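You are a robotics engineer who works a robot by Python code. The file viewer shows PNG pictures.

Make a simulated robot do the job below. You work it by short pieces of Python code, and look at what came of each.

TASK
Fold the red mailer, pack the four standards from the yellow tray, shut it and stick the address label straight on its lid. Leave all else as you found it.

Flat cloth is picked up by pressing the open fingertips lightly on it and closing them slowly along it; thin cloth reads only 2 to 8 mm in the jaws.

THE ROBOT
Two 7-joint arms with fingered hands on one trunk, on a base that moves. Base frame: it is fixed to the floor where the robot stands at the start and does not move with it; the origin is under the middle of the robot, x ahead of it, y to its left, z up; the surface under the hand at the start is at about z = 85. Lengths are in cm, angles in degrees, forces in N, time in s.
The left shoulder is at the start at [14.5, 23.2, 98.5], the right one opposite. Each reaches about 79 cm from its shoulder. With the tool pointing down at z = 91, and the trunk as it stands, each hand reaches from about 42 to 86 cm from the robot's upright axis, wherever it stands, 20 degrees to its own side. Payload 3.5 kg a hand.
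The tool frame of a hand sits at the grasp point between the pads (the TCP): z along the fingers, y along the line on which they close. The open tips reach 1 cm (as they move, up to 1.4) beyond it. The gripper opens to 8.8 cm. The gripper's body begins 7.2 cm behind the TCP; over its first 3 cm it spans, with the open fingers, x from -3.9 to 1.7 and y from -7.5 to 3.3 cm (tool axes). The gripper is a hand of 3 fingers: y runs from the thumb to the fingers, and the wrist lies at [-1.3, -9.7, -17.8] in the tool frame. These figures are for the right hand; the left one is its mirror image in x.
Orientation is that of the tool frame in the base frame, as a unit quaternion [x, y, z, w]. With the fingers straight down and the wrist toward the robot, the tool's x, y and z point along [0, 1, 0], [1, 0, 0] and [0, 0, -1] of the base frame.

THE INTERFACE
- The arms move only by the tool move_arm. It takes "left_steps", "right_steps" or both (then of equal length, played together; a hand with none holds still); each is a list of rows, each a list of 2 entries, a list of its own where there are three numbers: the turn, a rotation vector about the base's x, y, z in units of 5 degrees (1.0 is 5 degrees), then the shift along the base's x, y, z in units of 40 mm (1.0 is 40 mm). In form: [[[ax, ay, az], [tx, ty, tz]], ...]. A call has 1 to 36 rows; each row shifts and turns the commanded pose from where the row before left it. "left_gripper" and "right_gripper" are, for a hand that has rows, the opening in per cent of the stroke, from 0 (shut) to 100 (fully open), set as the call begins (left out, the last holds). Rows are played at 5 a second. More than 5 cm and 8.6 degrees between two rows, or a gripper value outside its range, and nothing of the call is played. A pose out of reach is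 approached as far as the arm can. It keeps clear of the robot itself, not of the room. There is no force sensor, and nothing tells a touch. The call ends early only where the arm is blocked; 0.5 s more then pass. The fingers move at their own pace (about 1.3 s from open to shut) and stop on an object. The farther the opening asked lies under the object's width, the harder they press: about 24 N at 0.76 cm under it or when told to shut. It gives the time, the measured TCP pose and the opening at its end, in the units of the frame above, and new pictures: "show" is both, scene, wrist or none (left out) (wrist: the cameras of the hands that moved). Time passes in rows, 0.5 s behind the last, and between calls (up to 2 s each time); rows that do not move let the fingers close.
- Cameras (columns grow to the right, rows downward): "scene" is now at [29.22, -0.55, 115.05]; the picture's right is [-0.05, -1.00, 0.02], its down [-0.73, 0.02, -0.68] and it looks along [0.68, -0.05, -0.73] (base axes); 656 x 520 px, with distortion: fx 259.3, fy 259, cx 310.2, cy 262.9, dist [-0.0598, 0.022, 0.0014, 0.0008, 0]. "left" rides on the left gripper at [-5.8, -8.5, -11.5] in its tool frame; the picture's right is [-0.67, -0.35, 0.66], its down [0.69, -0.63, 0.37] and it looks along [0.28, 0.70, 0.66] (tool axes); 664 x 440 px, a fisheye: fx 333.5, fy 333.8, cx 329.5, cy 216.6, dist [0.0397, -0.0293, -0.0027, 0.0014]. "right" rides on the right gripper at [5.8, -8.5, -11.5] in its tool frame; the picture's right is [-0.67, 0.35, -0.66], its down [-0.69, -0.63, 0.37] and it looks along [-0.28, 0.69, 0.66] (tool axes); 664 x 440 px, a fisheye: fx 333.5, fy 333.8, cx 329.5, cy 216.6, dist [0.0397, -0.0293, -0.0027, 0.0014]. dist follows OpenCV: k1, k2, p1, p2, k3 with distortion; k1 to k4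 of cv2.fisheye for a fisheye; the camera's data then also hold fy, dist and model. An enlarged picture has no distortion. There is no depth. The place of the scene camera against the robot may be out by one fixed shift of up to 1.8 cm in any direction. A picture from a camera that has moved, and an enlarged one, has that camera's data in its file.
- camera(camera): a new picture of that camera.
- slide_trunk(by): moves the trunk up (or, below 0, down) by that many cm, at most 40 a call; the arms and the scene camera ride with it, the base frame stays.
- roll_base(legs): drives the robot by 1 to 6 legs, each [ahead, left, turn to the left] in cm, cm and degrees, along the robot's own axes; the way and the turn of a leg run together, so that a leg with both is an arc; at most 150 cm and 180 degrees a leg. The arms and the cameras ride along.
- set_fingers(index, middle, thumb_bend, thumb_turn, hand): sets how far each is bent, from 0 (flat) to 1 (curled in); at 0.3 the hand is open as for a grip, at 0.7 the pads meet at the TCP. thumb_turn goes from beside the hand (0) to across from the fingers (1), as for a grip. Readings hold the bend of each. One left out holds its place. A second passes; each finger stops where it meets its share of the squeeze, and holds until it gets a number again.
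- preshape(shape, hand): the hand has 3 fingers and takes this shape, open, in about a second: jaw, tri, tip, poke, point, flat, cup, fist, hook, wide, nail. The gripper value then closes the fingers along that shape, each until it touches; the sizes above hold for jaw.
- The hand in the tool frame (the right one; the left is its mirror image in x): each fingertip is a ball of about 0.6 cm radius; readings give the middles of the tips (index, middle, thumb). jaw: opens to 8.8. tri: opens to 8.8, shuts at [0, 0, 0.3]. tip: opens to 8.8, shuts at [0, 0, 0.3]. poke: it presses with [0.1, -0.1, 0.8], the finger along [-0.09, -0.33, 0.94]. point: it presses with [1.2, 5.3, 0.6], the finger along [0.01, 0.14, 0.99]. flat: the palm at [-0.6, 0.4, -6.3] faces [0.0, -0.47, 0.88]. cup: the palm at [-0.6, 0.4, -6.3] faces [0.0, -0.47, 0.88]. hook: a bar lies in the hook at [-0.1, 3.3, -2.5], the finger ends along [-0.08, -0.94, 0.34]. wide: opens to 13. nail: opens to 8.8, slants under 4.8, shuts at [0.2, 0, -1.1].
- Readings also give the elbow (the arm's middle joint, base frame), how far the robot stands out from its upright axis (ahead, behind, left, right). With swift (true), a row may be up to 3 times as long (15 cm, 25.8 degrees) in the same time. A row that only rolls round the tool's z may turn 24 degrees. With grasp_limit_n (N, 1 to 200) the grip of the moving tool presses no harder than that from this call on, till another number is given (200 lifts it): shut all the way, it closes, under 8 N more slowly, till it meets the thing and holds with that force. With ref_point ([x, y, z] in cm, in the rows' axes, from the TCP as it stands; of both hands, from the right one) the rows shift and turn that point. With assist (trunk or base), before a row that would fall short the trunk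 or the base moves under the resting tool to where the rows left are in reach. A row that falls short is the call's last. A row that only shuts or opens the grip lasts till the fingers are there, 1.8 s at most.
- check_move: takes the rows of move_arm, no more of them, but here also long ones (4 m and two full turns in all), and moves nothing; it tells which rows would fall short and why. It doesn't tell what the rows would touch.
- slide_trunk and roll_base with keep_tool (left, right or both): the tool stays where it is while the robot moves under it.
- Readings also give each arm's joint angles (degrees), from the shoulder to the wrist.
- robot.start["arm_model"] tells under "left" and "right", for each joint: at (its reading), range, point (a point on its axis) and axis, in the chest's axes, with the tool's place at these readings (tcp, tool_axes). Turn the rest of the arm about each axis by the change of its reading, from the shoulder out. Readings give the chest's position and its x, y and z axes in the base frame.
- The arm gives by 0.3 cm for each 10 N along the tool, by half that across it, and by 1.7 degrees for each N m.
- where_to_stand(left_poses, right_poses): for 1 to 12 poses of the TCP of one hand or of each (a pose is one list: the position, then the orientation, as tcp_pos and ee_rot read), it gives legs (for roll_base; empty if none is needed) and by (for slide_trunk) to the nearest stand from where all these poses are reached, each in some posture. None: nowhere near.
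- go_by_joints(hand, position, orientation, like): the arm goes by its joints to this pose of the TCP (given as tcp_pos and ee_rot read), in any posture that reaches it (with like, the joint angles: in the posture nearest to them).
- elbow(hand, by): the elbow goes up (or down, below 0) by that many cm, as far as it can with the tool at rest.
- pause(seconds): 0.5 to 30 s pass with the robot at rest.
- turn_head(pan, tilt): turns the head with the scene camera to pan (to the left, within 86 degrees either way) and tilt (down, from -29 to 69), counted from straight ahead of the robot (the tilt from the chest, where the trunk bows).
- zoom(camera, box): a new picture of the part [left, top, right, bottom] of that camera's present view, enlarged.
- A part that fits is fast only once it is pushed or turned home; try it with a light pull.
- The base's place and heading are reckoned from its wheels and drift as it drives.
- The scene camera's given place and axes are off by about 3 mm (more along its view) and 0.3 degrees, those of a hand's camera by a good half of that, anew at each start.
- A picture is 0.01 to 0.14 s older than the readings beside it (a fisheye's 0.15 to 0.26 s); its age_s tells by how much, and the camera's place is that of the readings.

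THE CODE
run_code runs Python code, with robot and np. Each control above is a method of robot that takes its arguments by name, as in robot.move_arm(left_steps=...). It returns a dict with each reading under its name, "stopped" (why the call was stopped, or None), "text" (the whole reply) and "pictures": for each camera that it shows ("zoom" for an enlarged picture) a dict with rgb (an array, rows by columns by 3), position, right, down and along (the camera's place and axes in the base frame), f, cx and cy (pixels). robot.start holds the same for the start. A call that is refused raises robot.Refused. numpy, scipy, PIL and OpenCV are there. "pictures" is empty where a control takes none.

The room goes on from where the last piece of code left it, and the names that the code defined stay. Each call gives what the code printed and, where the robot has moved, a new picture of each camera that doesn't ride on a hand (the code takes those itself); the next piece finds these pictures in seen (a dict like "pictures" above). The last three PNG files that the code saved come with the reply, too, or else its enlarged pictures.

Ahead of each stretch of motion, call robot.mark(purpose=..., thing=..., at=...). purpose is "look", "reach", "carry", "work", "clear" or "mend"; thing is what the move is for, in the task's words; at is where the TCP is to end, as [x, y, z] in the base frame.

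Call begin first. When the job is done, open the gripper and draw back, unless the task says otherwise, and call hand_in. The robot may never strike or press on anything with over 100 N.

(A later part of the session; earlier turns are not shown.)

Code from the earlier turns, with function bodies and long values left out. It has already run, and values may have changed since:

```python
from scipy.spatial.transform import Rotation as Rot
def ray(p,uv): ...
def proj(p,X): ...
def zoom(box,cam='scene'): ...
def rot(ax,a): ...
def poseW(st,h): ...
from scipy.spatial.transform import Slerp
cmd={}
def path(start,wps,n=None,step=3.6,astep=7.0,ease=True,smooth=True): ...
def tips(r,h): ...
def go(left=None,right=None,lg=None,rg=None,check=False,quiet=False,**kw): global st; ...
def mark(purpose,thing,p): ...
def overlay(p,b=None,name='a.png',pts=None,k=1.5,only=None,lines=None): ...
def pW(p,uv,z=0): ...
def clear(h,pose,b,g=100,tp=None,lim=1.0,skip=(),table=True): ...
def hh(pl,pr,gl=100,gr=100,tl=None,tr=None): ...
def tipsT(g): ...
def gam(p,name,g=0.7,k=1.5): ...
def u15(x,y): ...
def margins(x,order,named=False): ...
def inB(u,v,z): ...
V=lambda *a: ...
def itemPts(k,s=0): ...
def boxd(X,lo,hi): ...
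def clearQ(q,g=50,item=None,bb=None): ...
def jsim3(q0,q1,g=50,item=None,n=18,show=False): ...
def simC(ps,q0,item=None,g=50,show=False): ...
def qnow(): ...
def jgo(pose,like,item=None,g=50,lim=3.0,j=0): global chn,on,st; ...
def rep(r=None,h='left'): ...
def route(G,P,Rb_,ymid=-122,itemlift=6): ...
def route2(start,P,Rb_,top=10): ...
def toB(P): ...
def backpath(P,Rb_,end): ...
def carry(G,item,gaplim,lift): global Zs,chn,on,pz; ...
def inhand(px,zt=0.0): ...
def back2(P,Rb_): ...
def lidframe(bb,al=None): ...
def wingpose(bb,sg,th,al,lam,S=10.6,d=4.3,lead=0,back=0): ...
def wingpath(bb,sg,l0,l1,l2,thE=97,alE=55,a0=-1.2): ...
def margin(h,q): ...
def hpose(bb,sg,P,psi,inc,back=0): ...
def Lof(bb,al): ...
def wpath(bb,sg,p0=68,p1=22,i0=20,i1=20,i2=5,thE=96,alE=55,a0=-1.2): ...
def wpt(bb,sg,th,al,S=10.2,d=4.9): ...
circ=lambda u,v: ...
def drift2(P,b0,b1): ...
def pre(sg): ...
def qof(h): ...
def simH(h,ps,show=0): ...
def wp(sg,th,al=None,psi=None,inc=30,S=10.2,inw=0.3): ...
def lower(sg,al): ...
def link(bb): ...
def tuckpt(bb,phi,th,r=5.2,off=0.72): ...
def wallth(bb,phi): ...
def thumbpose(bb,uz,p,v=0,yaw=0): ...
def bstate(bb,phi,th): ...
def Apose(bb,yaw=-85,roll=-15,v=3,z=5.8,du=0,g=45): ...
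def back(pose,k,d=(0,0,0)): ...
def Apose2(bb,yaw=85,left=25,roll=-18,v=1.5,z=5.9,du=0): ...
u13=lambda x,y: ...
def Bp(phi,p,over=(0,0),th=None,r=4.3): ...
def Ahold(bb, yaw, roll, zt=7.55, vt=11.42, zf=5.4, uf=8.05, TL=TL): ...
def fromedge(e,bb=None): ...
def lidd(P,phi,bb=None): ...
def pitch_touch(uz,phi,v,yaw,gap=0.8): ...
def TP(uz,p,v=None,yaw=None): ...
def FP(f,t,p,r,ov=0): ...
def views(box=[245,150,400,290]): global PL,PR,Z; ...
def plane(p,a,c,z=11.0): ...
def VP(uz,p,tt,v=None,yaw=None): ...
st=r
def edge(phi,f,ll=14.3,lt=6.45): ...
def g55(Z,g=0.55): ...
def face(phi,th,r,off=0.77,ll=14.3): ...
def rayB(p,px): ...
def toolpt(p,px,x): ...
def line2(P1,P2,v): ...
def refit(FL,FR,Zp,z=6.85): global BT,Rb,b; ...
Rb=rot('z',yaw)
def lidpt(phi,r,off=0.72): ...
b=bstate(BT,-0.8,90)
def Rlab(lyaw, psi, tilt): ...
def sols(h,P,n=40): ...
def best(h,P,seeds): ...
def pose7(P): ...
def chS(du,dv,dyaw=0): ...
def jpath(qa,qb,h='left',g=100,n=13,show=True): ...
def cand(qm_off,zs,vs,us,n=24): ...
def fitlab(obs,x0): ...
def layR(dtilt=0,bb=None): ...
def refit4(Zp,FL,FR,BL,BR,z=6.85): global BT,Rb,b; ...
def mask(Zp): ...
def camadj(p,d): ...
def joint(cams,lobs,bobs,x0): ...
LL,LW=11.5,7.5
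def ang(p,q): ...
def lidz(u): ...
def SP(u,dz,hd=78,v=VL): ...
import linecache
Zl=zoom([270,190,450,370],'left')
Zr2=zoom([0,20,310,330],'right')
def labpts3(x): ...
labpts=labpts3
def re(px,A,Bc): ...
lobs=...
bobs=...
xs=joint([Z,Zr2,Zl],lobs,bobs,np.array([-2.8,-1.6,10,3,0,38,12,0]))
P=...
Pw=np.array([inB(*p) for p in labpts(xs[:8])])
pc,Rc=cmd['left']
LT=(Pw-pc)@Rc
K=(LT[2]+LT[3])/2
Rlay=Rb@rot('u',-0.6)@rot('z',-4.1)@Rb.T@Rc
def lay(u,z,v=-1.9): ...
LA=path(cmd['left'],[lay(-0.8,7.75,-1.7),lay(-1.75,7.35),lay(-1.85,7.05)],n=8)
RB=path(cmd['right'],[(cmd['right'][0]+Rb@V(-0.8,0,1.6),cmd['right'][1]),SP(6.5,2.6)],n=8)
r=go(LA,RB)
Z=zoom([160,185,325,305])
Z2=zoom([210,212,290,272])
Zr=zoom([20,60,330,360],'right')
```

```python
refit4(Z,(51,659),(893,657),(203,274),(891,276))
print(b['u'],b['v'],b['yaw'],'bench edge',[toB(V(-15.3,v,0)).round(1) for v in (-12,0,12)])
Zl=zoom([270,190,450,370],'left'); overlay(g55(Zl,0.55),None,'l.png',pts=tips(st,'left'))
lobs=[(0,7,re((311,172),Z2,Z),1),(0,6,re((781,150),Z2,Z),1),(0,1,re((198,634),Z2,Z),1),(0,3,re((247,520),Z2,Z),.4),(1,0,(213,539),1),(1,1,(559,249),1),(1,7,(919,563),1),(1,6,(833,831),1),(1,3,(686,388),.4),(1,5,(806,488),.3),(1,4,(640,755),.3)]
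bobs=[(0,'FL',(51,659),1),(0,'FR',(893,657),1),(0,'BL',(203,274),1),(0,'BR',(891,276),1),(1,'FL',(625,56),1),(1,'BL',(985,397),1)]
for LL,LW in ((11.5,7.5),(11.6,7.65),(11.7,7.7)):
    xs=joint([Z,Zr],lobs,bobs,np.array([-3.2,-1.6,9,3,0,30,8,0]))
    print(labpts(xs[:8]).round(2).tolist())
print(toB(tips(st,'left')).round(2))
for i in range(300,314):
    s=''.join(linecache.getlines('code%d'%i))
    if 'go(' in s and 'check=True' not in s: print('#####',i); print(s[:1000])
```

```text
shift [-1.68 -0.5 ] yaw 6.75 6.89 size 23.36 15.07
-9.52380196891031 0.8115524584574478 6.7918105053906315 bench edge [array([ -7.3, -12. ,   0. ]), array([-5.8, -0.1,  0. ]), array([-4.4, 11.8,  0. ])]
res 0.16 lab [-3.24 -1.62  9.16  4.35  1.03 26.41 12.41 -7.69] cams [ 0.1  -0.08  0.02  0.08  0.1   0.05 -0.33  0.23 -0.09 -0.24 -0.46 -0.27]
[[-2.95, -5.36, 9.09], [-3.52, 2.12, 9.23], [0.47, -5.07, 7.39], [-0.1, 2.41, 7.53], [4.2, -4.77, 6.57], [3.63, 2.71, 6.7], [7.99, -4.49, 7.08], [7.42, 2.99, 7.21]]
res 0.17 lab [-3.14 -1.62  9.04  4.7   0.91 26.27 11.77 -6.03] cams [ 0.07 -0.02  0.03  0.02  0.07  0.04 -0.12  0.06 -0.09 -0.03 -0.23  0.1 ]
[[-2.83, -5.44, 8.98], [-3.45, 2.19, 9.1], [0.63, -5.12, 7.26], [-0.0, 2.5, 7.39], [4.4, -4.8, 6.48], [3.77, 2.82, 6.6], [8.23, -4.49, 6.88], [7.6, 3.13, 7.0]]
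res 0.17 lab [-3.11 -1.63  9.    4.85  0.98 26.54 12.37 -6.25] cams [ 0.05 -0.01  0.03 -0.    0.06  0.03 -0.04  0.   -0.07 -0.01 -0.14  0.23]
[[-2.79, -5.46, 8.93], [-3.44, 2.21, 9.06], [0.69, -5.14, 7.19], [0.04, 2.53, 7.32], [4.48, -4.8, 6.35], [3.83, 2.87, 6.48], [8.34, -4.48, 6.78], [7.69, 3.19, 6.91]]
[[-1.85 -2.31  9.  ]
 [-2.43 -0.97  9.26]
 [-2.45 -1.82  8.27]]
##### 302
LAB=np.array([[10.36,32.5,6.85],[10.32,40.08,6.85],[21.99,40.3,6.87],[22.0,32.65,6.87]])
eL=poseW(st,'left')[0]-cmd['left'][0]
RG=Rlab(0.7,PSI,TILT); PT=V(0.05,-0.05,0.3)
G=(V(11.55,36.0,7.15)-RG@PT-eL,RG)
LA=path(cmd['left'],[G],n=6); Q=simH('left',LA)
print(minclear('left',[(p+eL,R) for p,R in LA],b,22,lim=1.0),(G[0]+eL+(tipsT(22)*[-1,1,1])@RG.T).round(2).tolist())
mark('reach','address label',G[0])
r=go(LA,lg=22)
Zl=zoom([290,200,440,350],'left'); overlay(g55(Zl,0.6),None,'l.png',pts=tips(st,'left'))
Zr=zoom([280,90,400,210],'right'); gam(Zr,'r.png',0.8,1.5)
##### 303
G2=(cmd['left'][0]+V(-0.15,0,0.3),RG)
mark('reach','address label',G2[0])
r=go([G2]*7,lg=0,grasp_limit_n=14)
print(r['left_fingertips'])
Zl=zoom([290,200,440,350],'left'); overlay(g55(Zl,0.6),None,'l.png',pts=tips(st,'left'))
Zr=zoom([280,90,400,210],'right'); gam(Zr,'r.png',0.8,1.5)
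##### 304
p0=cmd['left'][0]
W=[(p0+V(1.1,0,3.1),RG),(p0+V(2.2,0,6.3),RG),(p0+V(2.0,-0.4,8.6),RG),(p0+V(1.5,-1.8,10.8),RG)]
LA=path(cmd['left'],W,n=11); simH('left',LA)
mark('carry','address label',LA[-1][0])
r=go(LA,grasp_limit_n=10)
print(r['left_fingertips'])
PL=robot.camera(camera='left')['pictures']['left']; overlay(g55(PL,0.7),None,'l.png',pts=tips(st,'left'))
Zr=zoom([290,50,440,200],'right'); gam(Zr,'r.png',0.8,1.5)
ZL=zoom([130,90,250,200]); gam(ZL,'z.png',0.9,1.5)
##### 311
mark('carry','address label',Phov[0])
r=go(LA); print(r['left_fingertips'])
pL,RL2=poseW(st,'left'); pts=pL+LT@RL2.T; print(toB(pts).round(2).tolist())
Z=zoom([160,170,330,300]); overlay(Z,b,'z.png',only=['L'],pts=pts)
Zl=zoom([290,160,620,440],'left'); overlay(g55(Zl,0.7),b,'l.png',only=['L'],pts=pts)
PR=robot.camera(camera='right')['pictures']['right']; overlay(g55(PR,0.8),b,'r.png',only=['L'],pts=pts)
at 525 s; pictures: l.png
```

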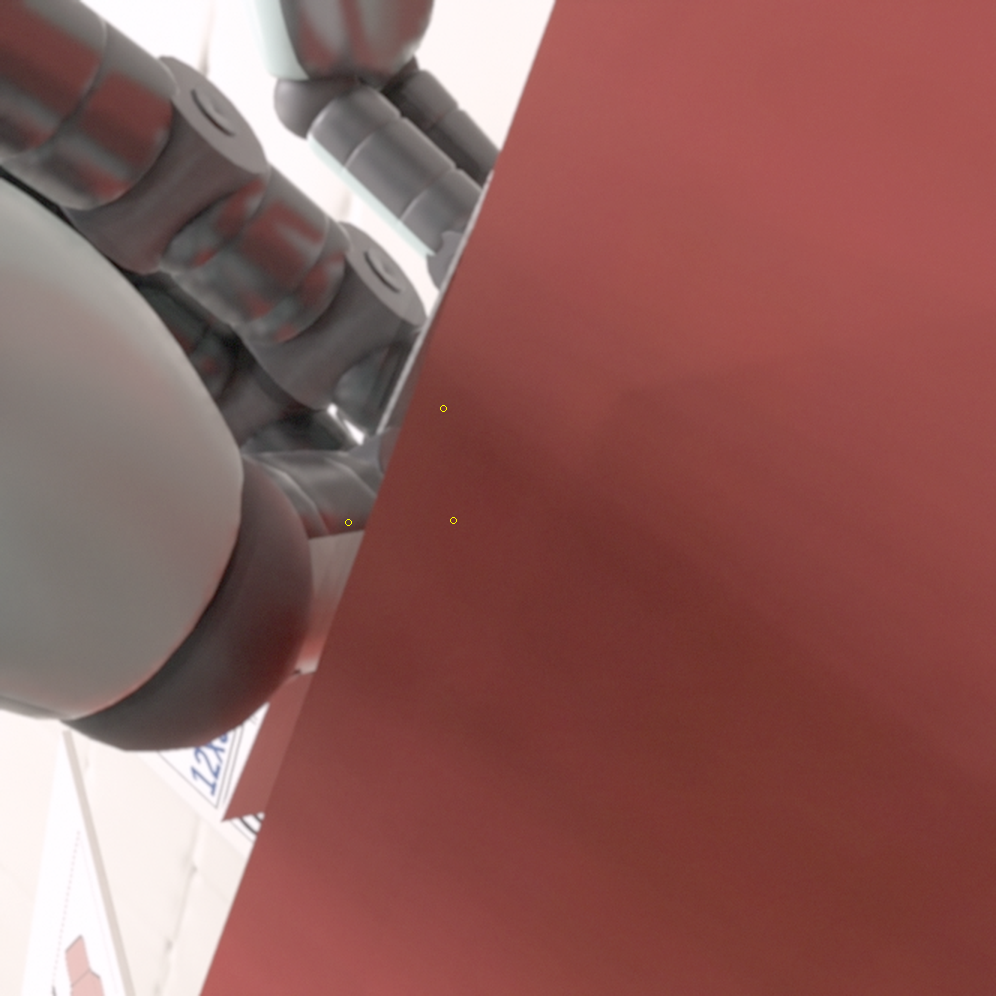

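```python
LL,LW=11.55,7.6
HP=lambda dz,du=0: SP(5.0+du,dz,hd=82,v=-8.0)
RB=path(cmd['right'],[HP(1.5),HP(0.3)],n=6)+[HP(-0.1),HP(-0.45),HP(-0.7)]
print('B tips',toB(RB[-1][0]+tipsT(25)@RB[-1][1].T).round(2).tolist()); simH('right',RB)
pc,Rc=cmd['left']; Pp=inB(-2.27,-1.72,8.68); PT=(Pp-pc)@Rc; H2=inB(4.0,-1.0,6.85)
Rl=Rb@rot('z',4.4); dl=(Pp-H2)@Rl; print(dl.round(2),PT.round(2))
a0=np.degrees(np.arctan2(dl[2],-dl[0])); r0=np.hypot(dl[0],dl[2]); print(a0,r0)
def peel(a,pit,up=0,rad=6.5):
    R=Rl@rot('v',pit)@Rl.T@Rc
    return (H2+Rl@V(-rad*np.cos(np.radians(a)),dl[1],rad*np.sin(np.radians(a))+up)-R@PT,R)
LA=[peel(a,(a-a0)/(48-a0)*8) for a in (19,25,32,39,45,48)]+[peel(48,8,0.5),peel(48,8,0.95),peel(48,8,1.3)]
print([toB(p[0]).round(1).tolist() for p in LA]); simH('left',LA)
print([hh(a,RB[-1],0,25) for a in LA[::2]], [hh(cmd['left'],c,0,25) for c in RB[::2]])
dd=Rb@V(5.5,0,0)
print('drag'); simH('right',RB+path(RB[-1],[(RB[-1][0]+dd,RB[-1][1])],n=8))
Aend=(inB(3.0,-1.7,14.8)-Rc@PT,Rc); simH('left',LA+path(LA[-1],[Aend],n=8)); print(hh(Aend,RB[-1],0,25),hh(Aend,(RB[-1][0]+dd,RB[-1][1]),0,25))
```

```text
B tips [[4.64, -6.23, 6.79], [6.05, -6.39, 6.74], [4.65, -9.75, 6.8]]
right 9 err 0.0 margin 36 dq 8.0 card 31.3 end [ 72.  22. -35.  84. 101. -97.   7.]
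[-6.31 -0.24  1.83] [ 0.14 -0.28  0.23]
16.180874291376888 6.566894412988136
[[-2.1, -2.0, 9.3], [-1.8, -1.9, 9.9], [-1.5, -1.9, 10.6], [-1.0, -1.9, 11.2], [-0.5, -1.8, 11.7], [-0.3, -1.8, 12.0], [-0.3, -1.8, 12.5], [-0.3, -1.8, 12.9], [-0.3, -1.8, 13.3]]
left 9 err 0.0 margin 14 dq 3.0 card 21.8 end [  50.   25.  -59.  130.   -1. -139.   95.]
[(np.float64(5.2), 'idx', 'idx'), (np.float64(4.6), 'idx', 'idx'), (np.float64(3.7), 'idx', 'idx'), (np.float64(3.5), 'idx', 'palm'), (np.float64(3.5), 'idx', 'palm')] [(np.float64(7.8), 'idx', 'th'), (np.float64(5.9), 'idx', 'idx'), (np.float64(5.5), 'idx', 'idx'), (np.float64(5.4), 'idx', 'idx'), (np.float64(5.4), 'idx', 'idx')]
drag
right 17 err 0.0 margin 36 dq 8.0 card 31.3 end [ 78.  17. -33.  65. 102. -96.  -6.]
left 17 err 0.0 margin 14 dq 3.0 card 20.1 end [  55.   29.  -61.  124.   -5. -134.   99.]
(np.float64(2.1), 'idx', 'palm') (np.float64(5.7), 'idxtip', 'palm')
at 525 s; pictures: none, as the robot has not moved
```

```python
mark('mend','red mailer',RB[-1][0])
r=go(right=RB,rg=25); dz=(poseW(st,'right')[0]-cmd['right'][0])[2]; print('defl',dz.round(2),toB(tips(r,'right')).round(2).tolist(),r['right_fingertips'])
if 0.3<dz<0.8:
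    mark('mend','address label',LA[-1][0])
    r=go(LA); print(r['left_fingertips'],toB(tips(r,'left')).round(2).tolist())
Z=zoom([160,185,325,320]); gam(Z,'z.png',0.8,1.5)
PR=robot.camera(camera='right')['pictures']['right']; gam(PR,'r.png',0.8,1.5)
Zl=zoom([270,190,480,400],'left'); gam(Zl,'l.png',0.6,1.5)
```

```text
left tcp [-11.56  -1.43   9.01] err [-0.02 -0.02  0.04] aerr [ 0.2 -0.3  0. ] gap 0.0 bend [0.71, 0.72, 0.68, 1.0] elbow [-34.  18.   3.] q [  46.   28.  -70.  125.  -14. -138.  106.]
    tips [[-11.1, -1.67, 9.01], [-11.84, -0.41, 9.27], [-11.75, -1.26, 8.28]]
right tcp [-3.94 -6.67  7.67] err [-0.22 -0.12  0.61] aerr [ 0.1 -0.4  0.2] gap 2.24 bend [0.6, 0.6, 0.59, 1.0] elbow [-17. -40.  14.] q [ 72.  22. -35.  84. 102. -97.   6.]
    tips [[-4.28, -4.99, 7.32], [-3.07, -4.97, 7.36], [-3.81, -8.53, 7.4]]
t 526.7 chest [-53.42 -17.03  25.46]
defl 0.61 [[4.52, -6.38, 7.32], [5.72, -6.5, 7.36], [4.57, -9.95, 7.4]] [[0.37, 1.66, 0.39], [-0.84, 1.71, 0.36], [-0.16, -1.86, 0.22]]
left tcp [-9.62 -1.13 13.22] err [-0.03 -0.1  -0.05] aerr [0.  0.1 0. ] gap 0.0 bend [0.71, 0.72, 0.68, 1.0] elbow [-31.  17.   4.] q [  50.   26.  -59.  130.   -1. -139.   95.]
    tips [[-9.16, -1.37, 13.16], [-9.81, -0.27, 13.52], [-9.91, -0.98, 12.52]]
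right tcp [-3.88 -6.69  7.68] err [-0.16 -0.14  0.62] aerr [-0.3 -0.3  0.3] gap 2.19 bend [0.6, 0.6, 0.59, 1.0] elbow [-17. -39.  14.] q [ 73.  22. -35.  83. 102. -97.   7.]
    tips [[-4.22, -5.01, 7.32], [-2.93, -5.1, 7.48], [-3.94, -8.38, 7.42]]
t 529.6 chest [-53.42 -17.02  25.41]
[[-0.42, 0.22, 0.21], [0.9, 0.12, 0.2], [0.02, -0.74, 0.22]] [[0.1, -2.21, 13.16], [-0.41, -1.04, 13.52], [-0.6, -1.73, 12.52]]
at 530 s; pictures: scene, z.png, r.png, l.png
```

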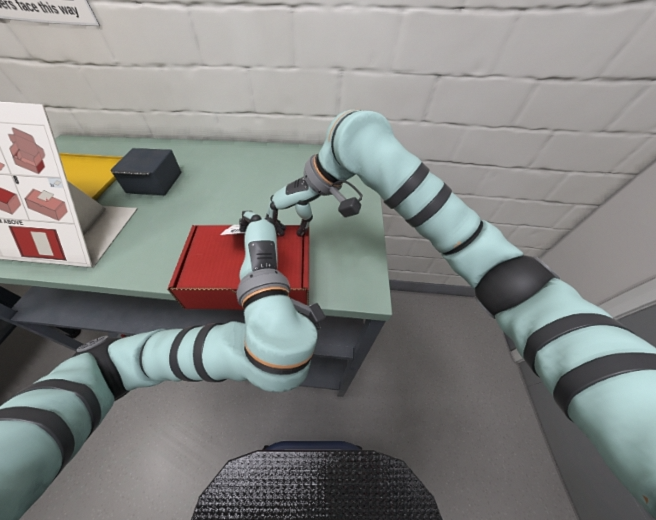

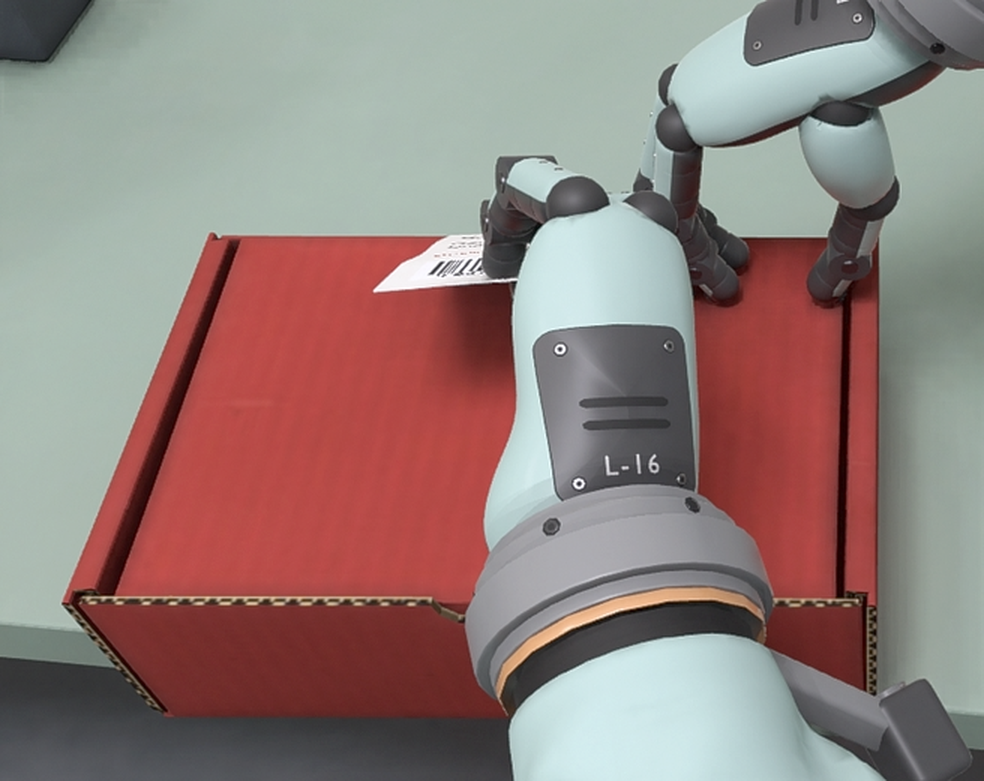

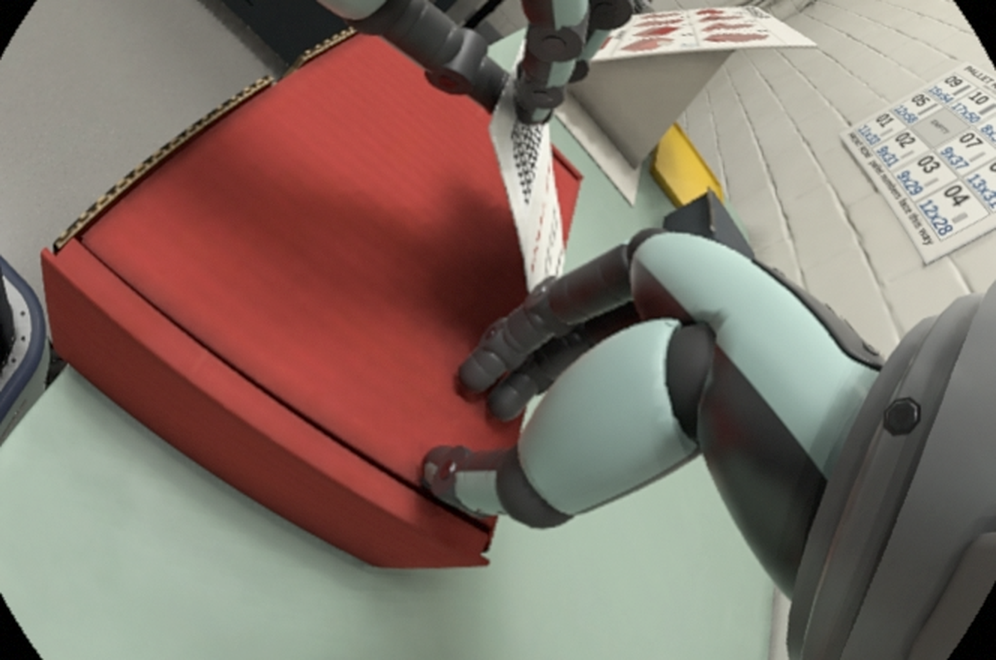

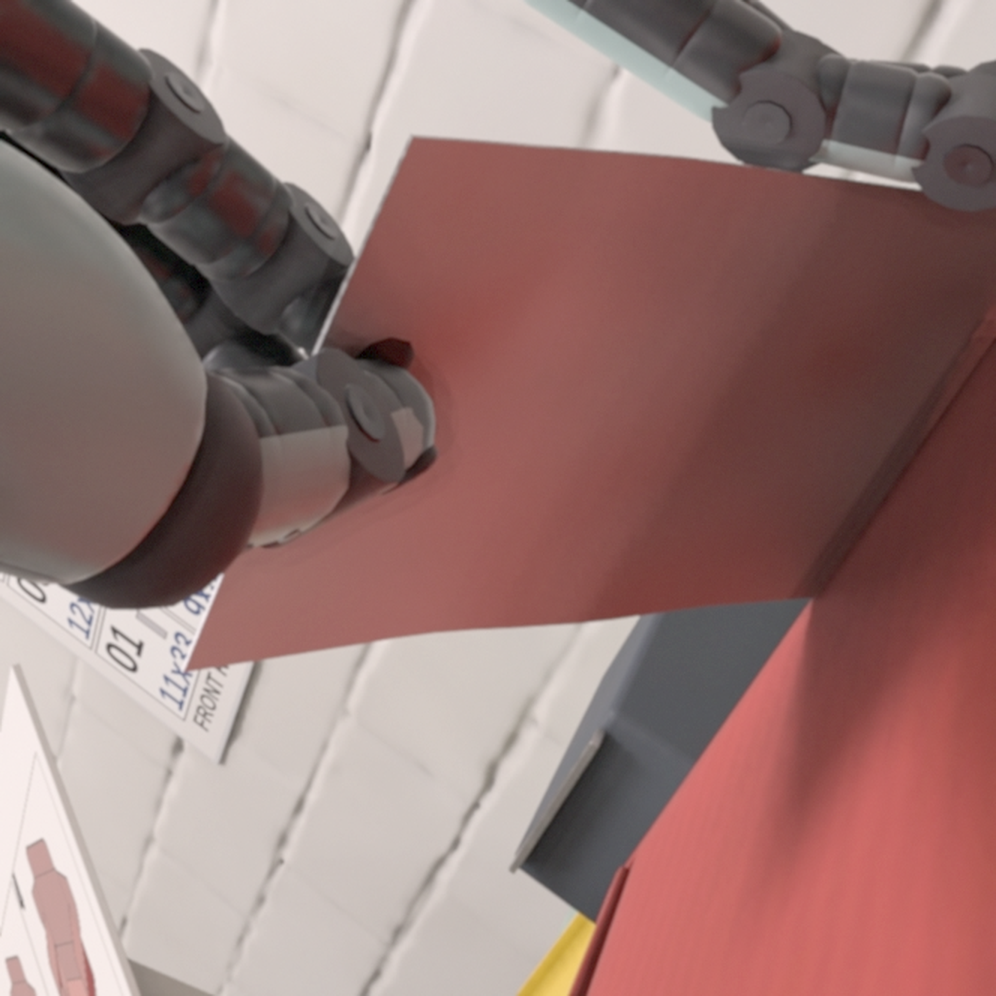

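```python
dd=Rb@V(5.5,0,0)
RB=[cmd['right']]*2+path(cmd['right'],[(cmd['right'][0]+dd,cmd['right'][1])],n=9)
Rm_=Slerp([0,1],Rot.from_matrix([cmd['left'][1],Rc]))
Aend=(inB(3.3,-1.5,14.9)-Rc@PT,Rc)
R1_=Rm_(0.4).as_matrix()
LA=path(cmd['left'],[(inB(-0.2,-1.4,14.5)-R1_@PT,R1_),Aend],n=11)
print([hh(a,c,0,25) for a,c in zip(LA[::2],RB[::2])]); simH('left',LA); simH('right',RB)
mark('mend','red mailer',RB[-1][0])
r=go(LA,RB); print(r['left_fingertips'],toB(tips(r,'left')).round(2).tolist(),toB(tips(r,'right')).round(2).tolist())
Z=zoom([165,175,330,310]); gam(Z,'z.png',0.8,1.5)
Zr=zoom([0,0,440,400],'right'); gam(Zr,'r.png',0.8,1.5)
Zl=zoom([270,170,540,440],'left'); gam(Zl,'l.png',0.6,1.5)
```

```text
[(np.float64(3.5), 'idx', 'palm'), (np.float64(4.1), 'idx', 'palm'), (np.float64(5.1), 'idx', 'palm'), (np.float64(5.6), 'idx', 'palm'), (np.float64(5.7), 'idxtip', 'palm'), (np.float64(5.5), 'idxtip', 'palm')]
left 11 err 0.0 margin 14 dq 2.0 card 20.1 end [  56.   30.  -61.  123.   -4. -133.   99.]
right 11 err 0.0 margin 40 dq 3.0 card 37.0 end [ 78.  17. -33.  63. 102. -95.  -7.]
left tcp [-6.01 -0.68 15.28] err [ 0.03 -0.15  0.09] aerr [0.  0.1 0.2] gap 0.03 bend [0.71, 0.72, 0.68, 1.0] elbow [-29.  18.   7.] q [  56.   30.  -61.  123.   -5. -133.  100.]
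    tips [[-5.55, -0.92, 15.27], [-6.24, 0.16, 15.58], [-6.2, -0.51, 14.55]]
right tcp [ 1.64 -6.03  7.54] err [-0.11 -0.14  0.48] aerr [ 0.4 -0.2  0.2] gap 2.04 bend [0.67, 0.64, 0.62, 1.0] elbow [-16. -36.  16.] q [ 78.  18. -33.  65. 103. -95.  -6.]
    tips [[1.17, -4.93, 7.36], [2.59, -4.64, 7.35], [1.34, -7.03, 7.46]]
t 532.5 chest [-53.43 -17.14  25.36]
[[-0.42, 0.22, 0.21], [0.9, 0.12, 0.2], [0.02, -0.74, 0.22]] [[3.74, -2.19, 15.27], [3.18, -1.04, 15.58], [3.14, -1.71, 14.55]] [[9.94, -6.97, 7.36], [11.38, -6.85, 7.35], [9.86, -9.07, 7.46]]
at 532 s; pictures: scene, z.png, r.png, l.png
```

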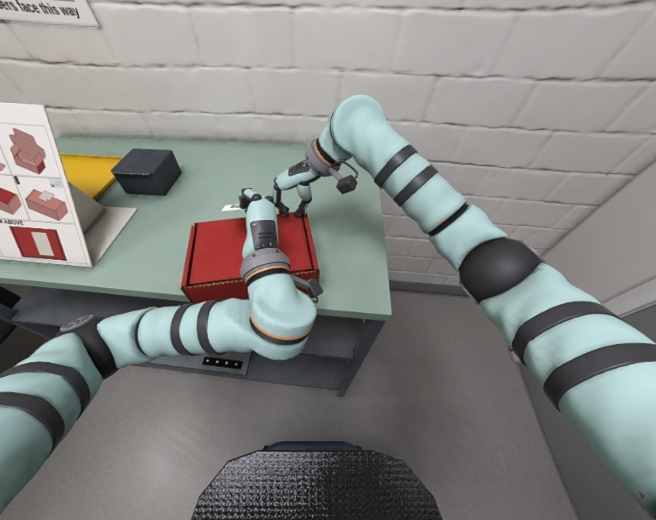

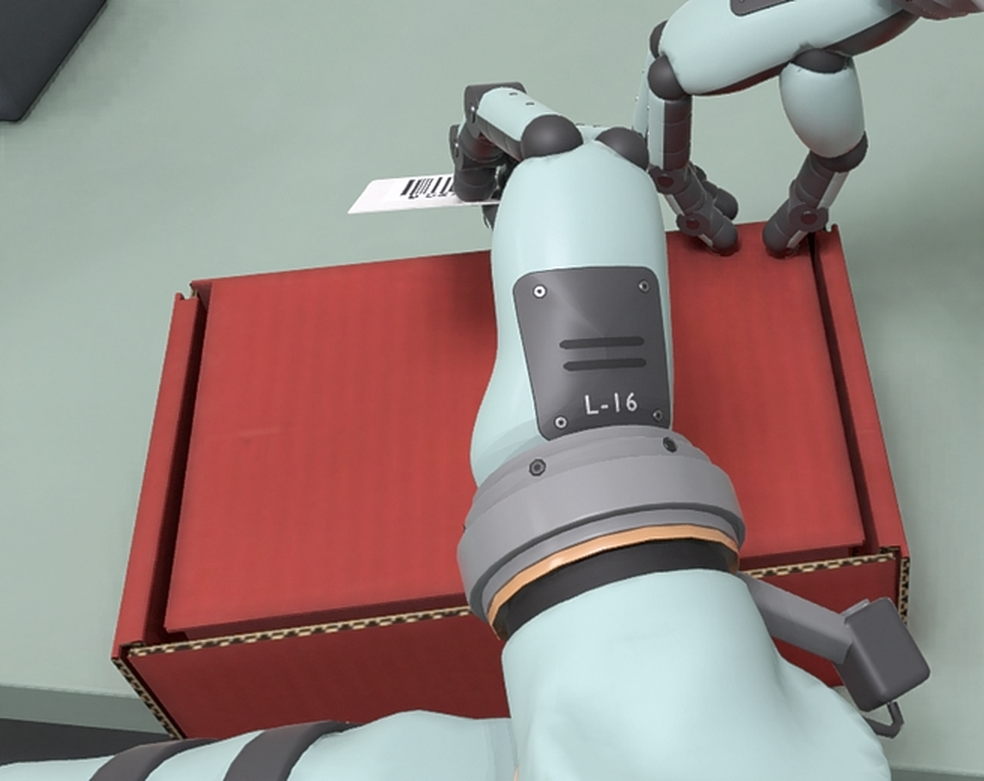

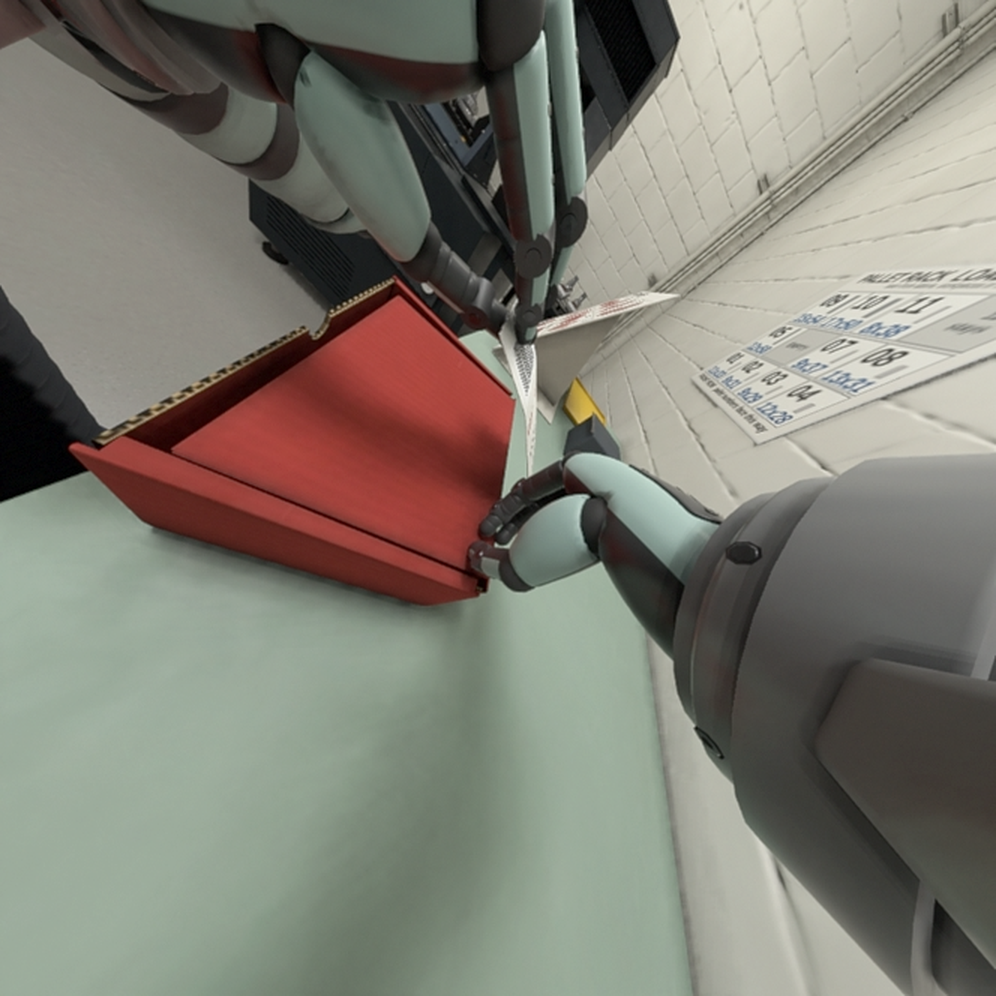

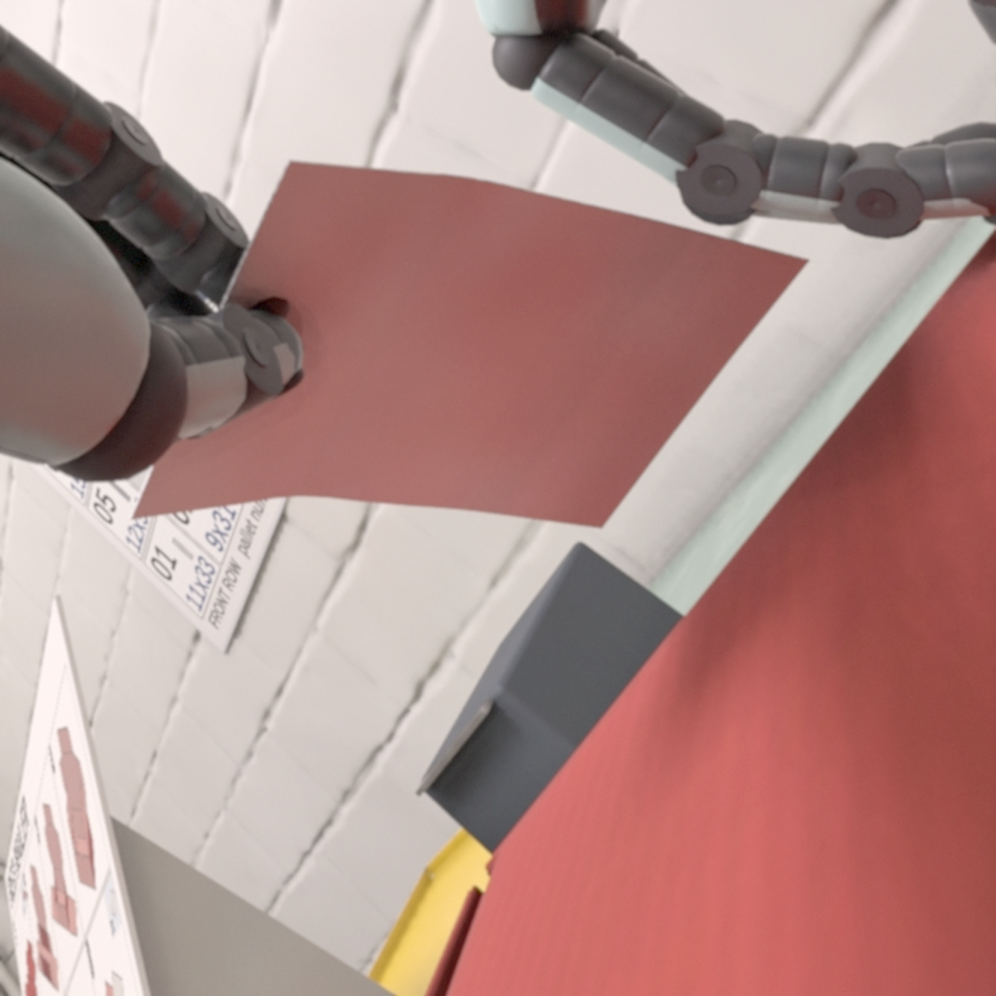

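```python
Za=zoom([170,205,240,305]); gam(Za,'a.png',0.7,1.5)
Zb=zoom([275,200,335,290]); gam(Zb,'b.png',0.7,1.5)
Zc=zoom([0,60,300,300],'right'); gam(Zc,'c.png',0.7,1.5)
print(r['text'][:1000])
```

```text
t: 532.5
left_tcp_pos: [43.82, -2.76, 100.88]
left_ee_rot: [0.604, 0.564, 0.495, 0.269]
left_finger_gap: 0.03
left_shape: jaw
left_bend: [0.71, 0.72, 0.68, 1.0]
left_fingertips: [[-0.42, 0.22, 0.21], [0.9, 0.12, 0.2], [0.02, -0.74, 0.22]]
left_joint angles: [55.7, 29.7, -61.1, 123.3, -4.6, -133.4, 99.5]
left_elbow: [29.77, 23.9, 92.8]
right_tcp_pos: [48.79, -10.66, 93.14]
right_ee_rot: [0.207, 0.978, 0.016, 0.005]
right_finger_gap: 2.04
right_shape: jaw
right_bend: [0.67, 0.64, 0.62, 1.0]
right_fingertips: [[0.49, 1.09, 0.21], [-0.92, 1.4, 0.24], [0.28, -1.01, 0.05]]
right_joint angles: [78.1, 17.9, -32.9, 64.8, 102.6, -95.3, -6.2]
right_elbow: [20.42, -31.46, 101.99]
left joints allow a turn about the tool's z of: [280.0, -80.0]
right joints allow a turn about the tool's z of: [100.0, -30.0]
trunk travel left (down, up): [-18.9, 26.5]
robot x, y, heading: [-8.87, 1.12, -16.1]
stands out: [63.8, 26.4, 38.5, 31.2]
chest position: [-6.27, 0.51, 110.96]
chest axes: [[0.944, -0.2718, -0.18
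at 532 s; pictures: a.png, b.png, c.png
```

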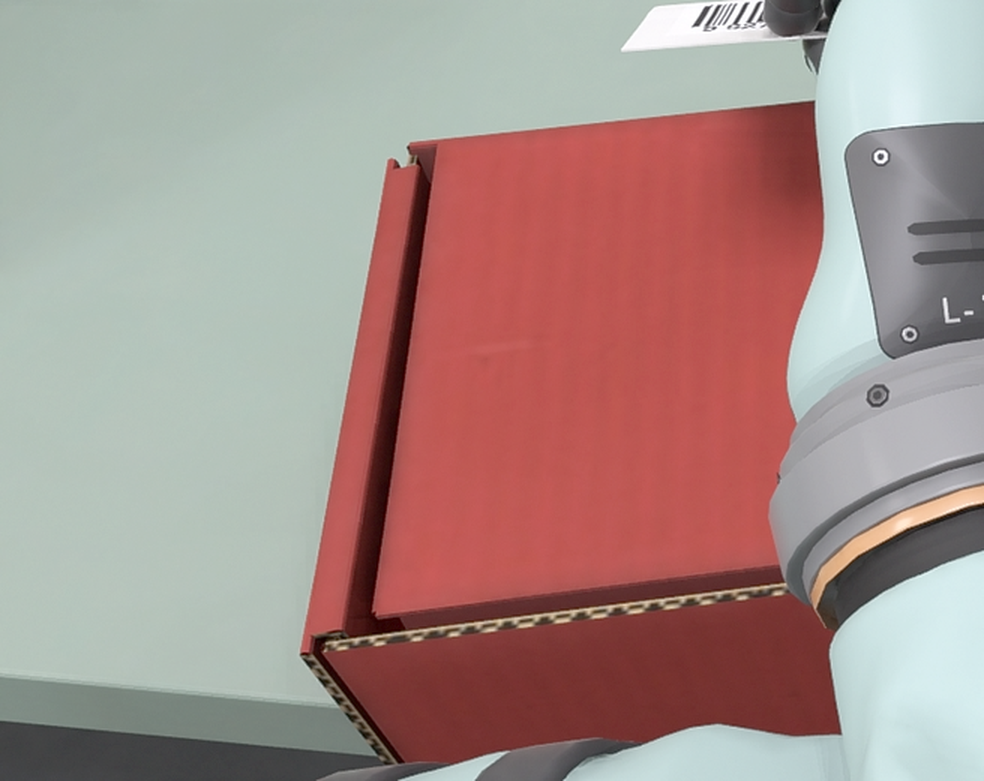

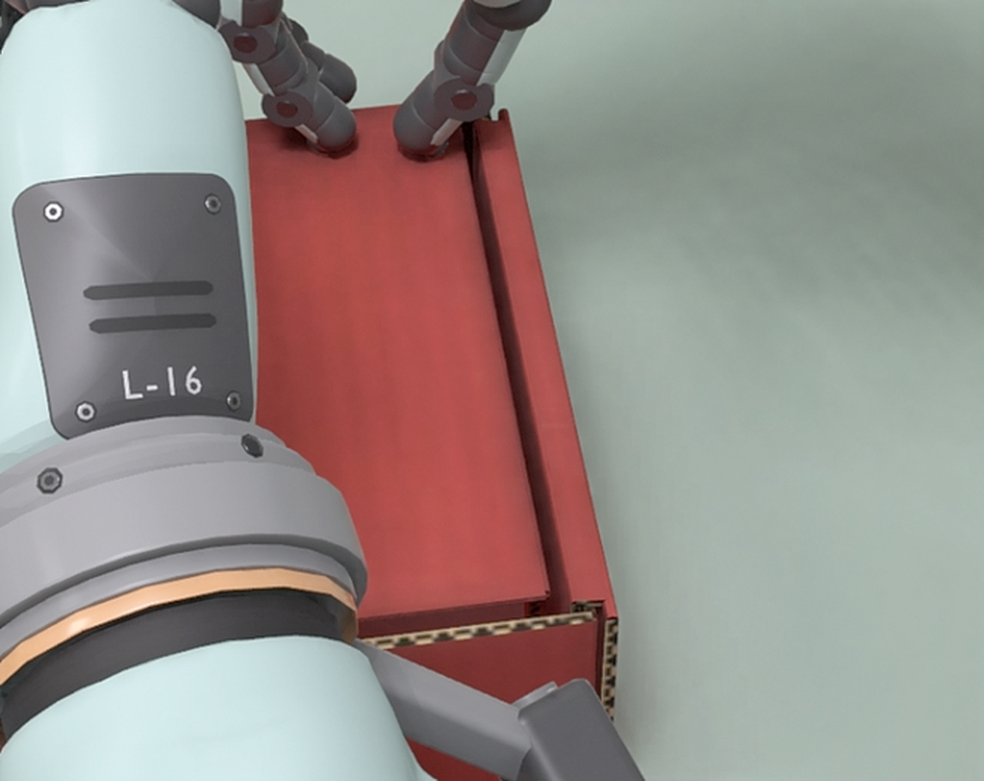

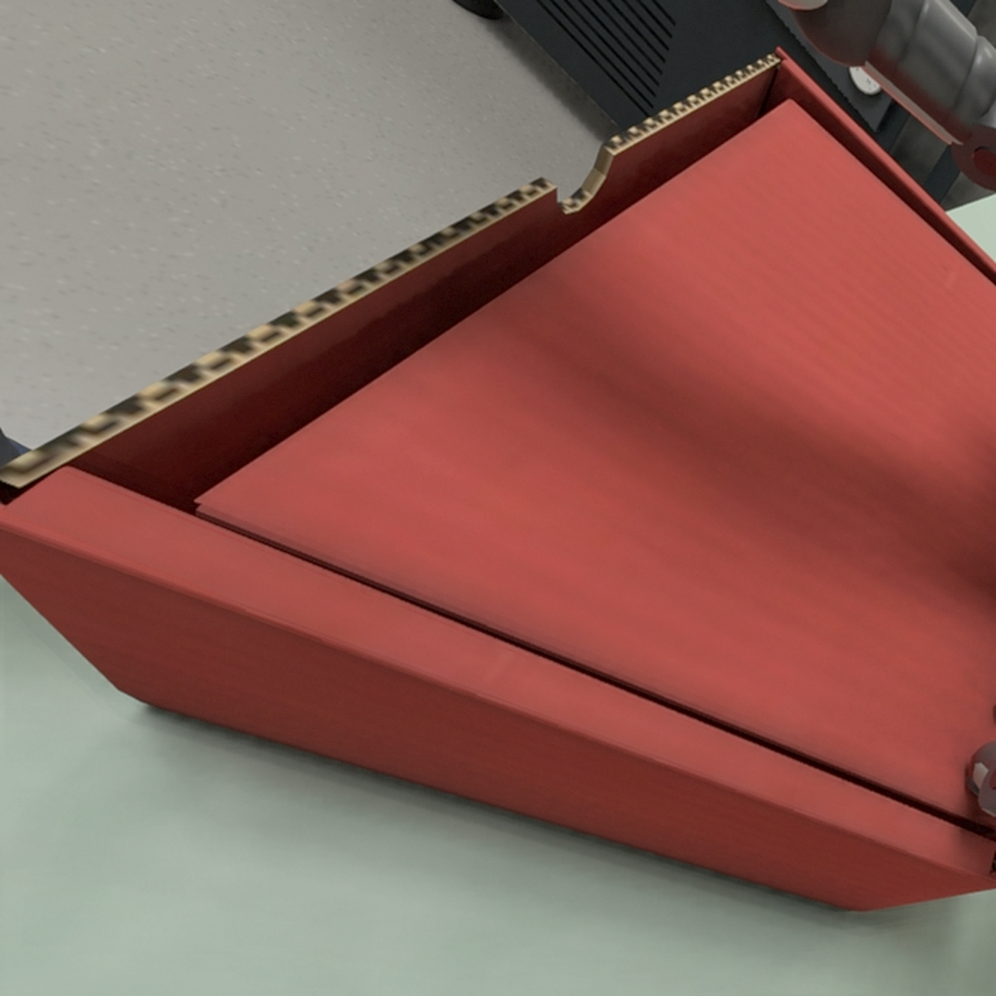

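```python
refit4(Z,(112,657),(908,557),(177,294),(836,225))
print(b['u'],b['v'],b['yaw'],'bench edge',[toB(V(-15.3,v,0)).round(1) for v in (-12,0,12)], toB(tips(st,'right')).round(2).tolist())
print('back wall top', toB(pW(Za,u15(409,144),6.85)).round(2), toB(pW(Za,u15(812,101),6.85)).round(2),'lid front',toB(pW(Za,u15(378,615),6.6)).round(2),toB(pW(Zb,u15(545,597),6.6)).round(2))
p0,R0=cmd['right']; dd=Rb@V(-1.25,0,0)
RB=path(cmd['right'],[(p0+dd+V(0,0,0.1),R0)],n=4)
mark('mend','red mailer',RB[-1][0])
r=go(right=RB); print(toB(tips(r,'right')).round(2).tolist())
Z=zoom([165,175,330,310]); gam(Z,'z.png',0.8,1.5)
Zc=zoom([0,60,300,300],'right'); gam(Zc,'c.png',0.7,1.5)
```

```text
shift [ 1.83 -0.76] yaw 15.54 15.57 size 23.34 15.05
-7.619491582986784 0.2743723596288139 15.546454713897642 bench edge [array([-10.7,  -9.8,   0. ]), array([-7.5,  1.8,  0. ]), array([-4.3, 13.4,  0. ])] [[7.07, -7.37, 7.36], [8.52, -7.47, 7.35], [6.67, -9.44, 7.46]]
back wall top [ 8.06 11.25  6.85] [8.1  0.87 6.85] lid front [-6.63 10.29  6.6 ] [ -6.65 -10.39   6.6 ]
left tcp [-6.08 -0.49 15.14] err [-0.04  0.05 -0.05] aerr [0.1 0.2 0.1] gap 0.0 bend [0.71, 0.71, 0.69, 1.0] elbow [-29.  18.   7.] q [  56.   30.  -61.  123.   -5. -133.  100.]
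    tips [[-5.62, -0.72, 15.13], [-6.24, 0.53, 15.52], [-6.33, -0.31, 14.55]]
right tcp [ 0.53 -6.22  7.61] err [-0.02  0.01  0.45] aerr [ 0.3 -0.3  0.1] gap 2.03 bend [0.61, 0.61, 0.62, 1.0] elbow [-16. -37.  16.] q [ 76.  19. -34.  70. 102. -96.  -3.]
    tips [[0.03, -4.62, 7.34], [1.51, -4.63, 7.42], [0.72, -7.43, 7.51]]
t 533.7 chest [-53.26 -16.99  25.38]
[[6.06, -6.77, 7.34], [7.48, -7.17, 7.42], [5.97, -9.66, 7.51]]
at 534 s; pictures: scene, z.png, c.png
```

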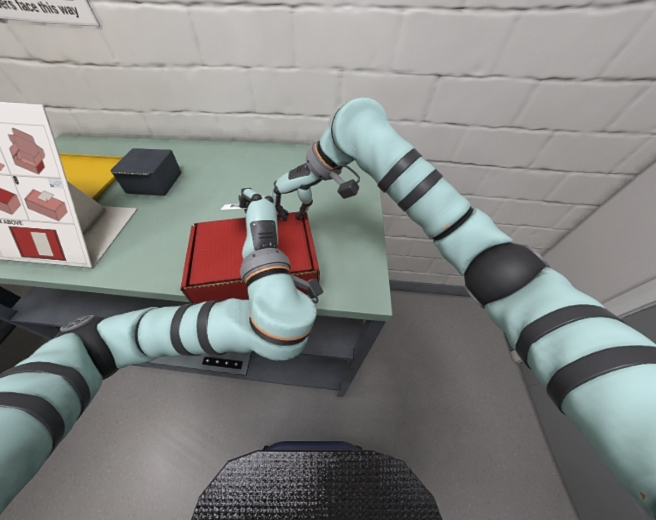

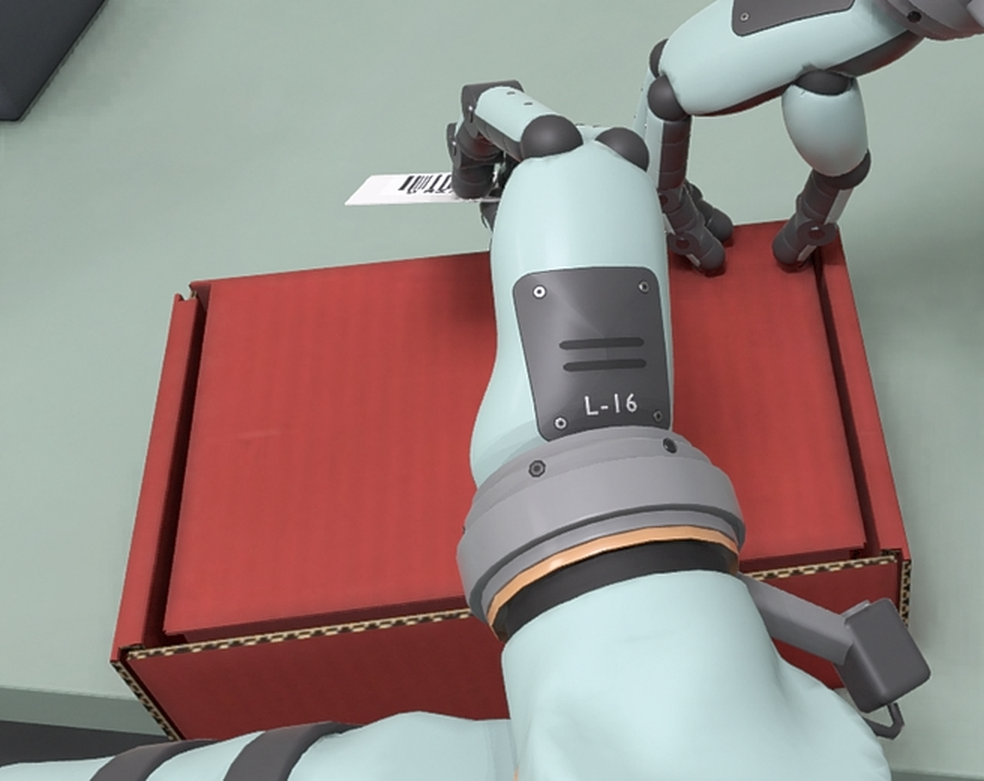

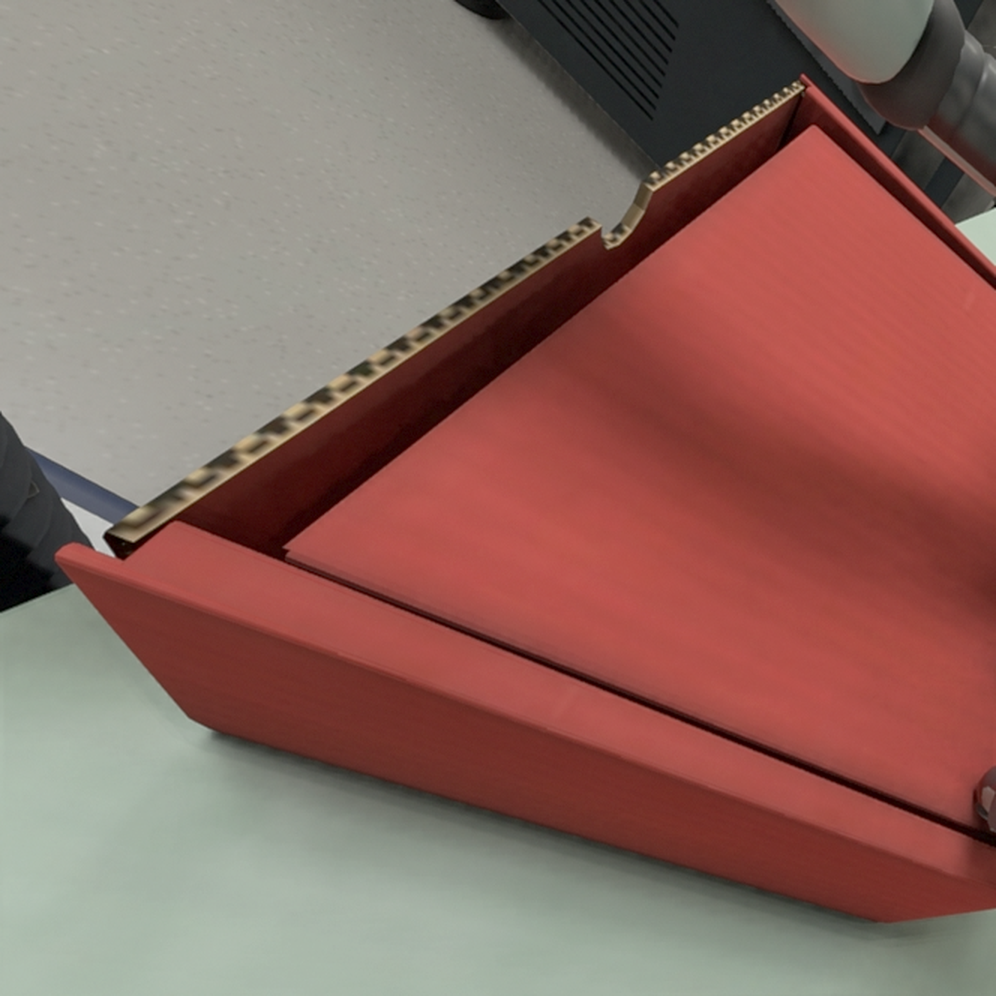

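```python
Zl=zoom([270,170,540,440],'left'); gam(Zl,'l.png',0.6,1.5)
Zr=zoom([240,100,380,240],'right'); gam(Zr,'r.png',0.8,1.5)
Z2=zoom([212,185,262,220]); gam(Z2,'z.png',0.9,1.5)
```

```text
at 534 s; pictures: l.png, r.png, z.png
```

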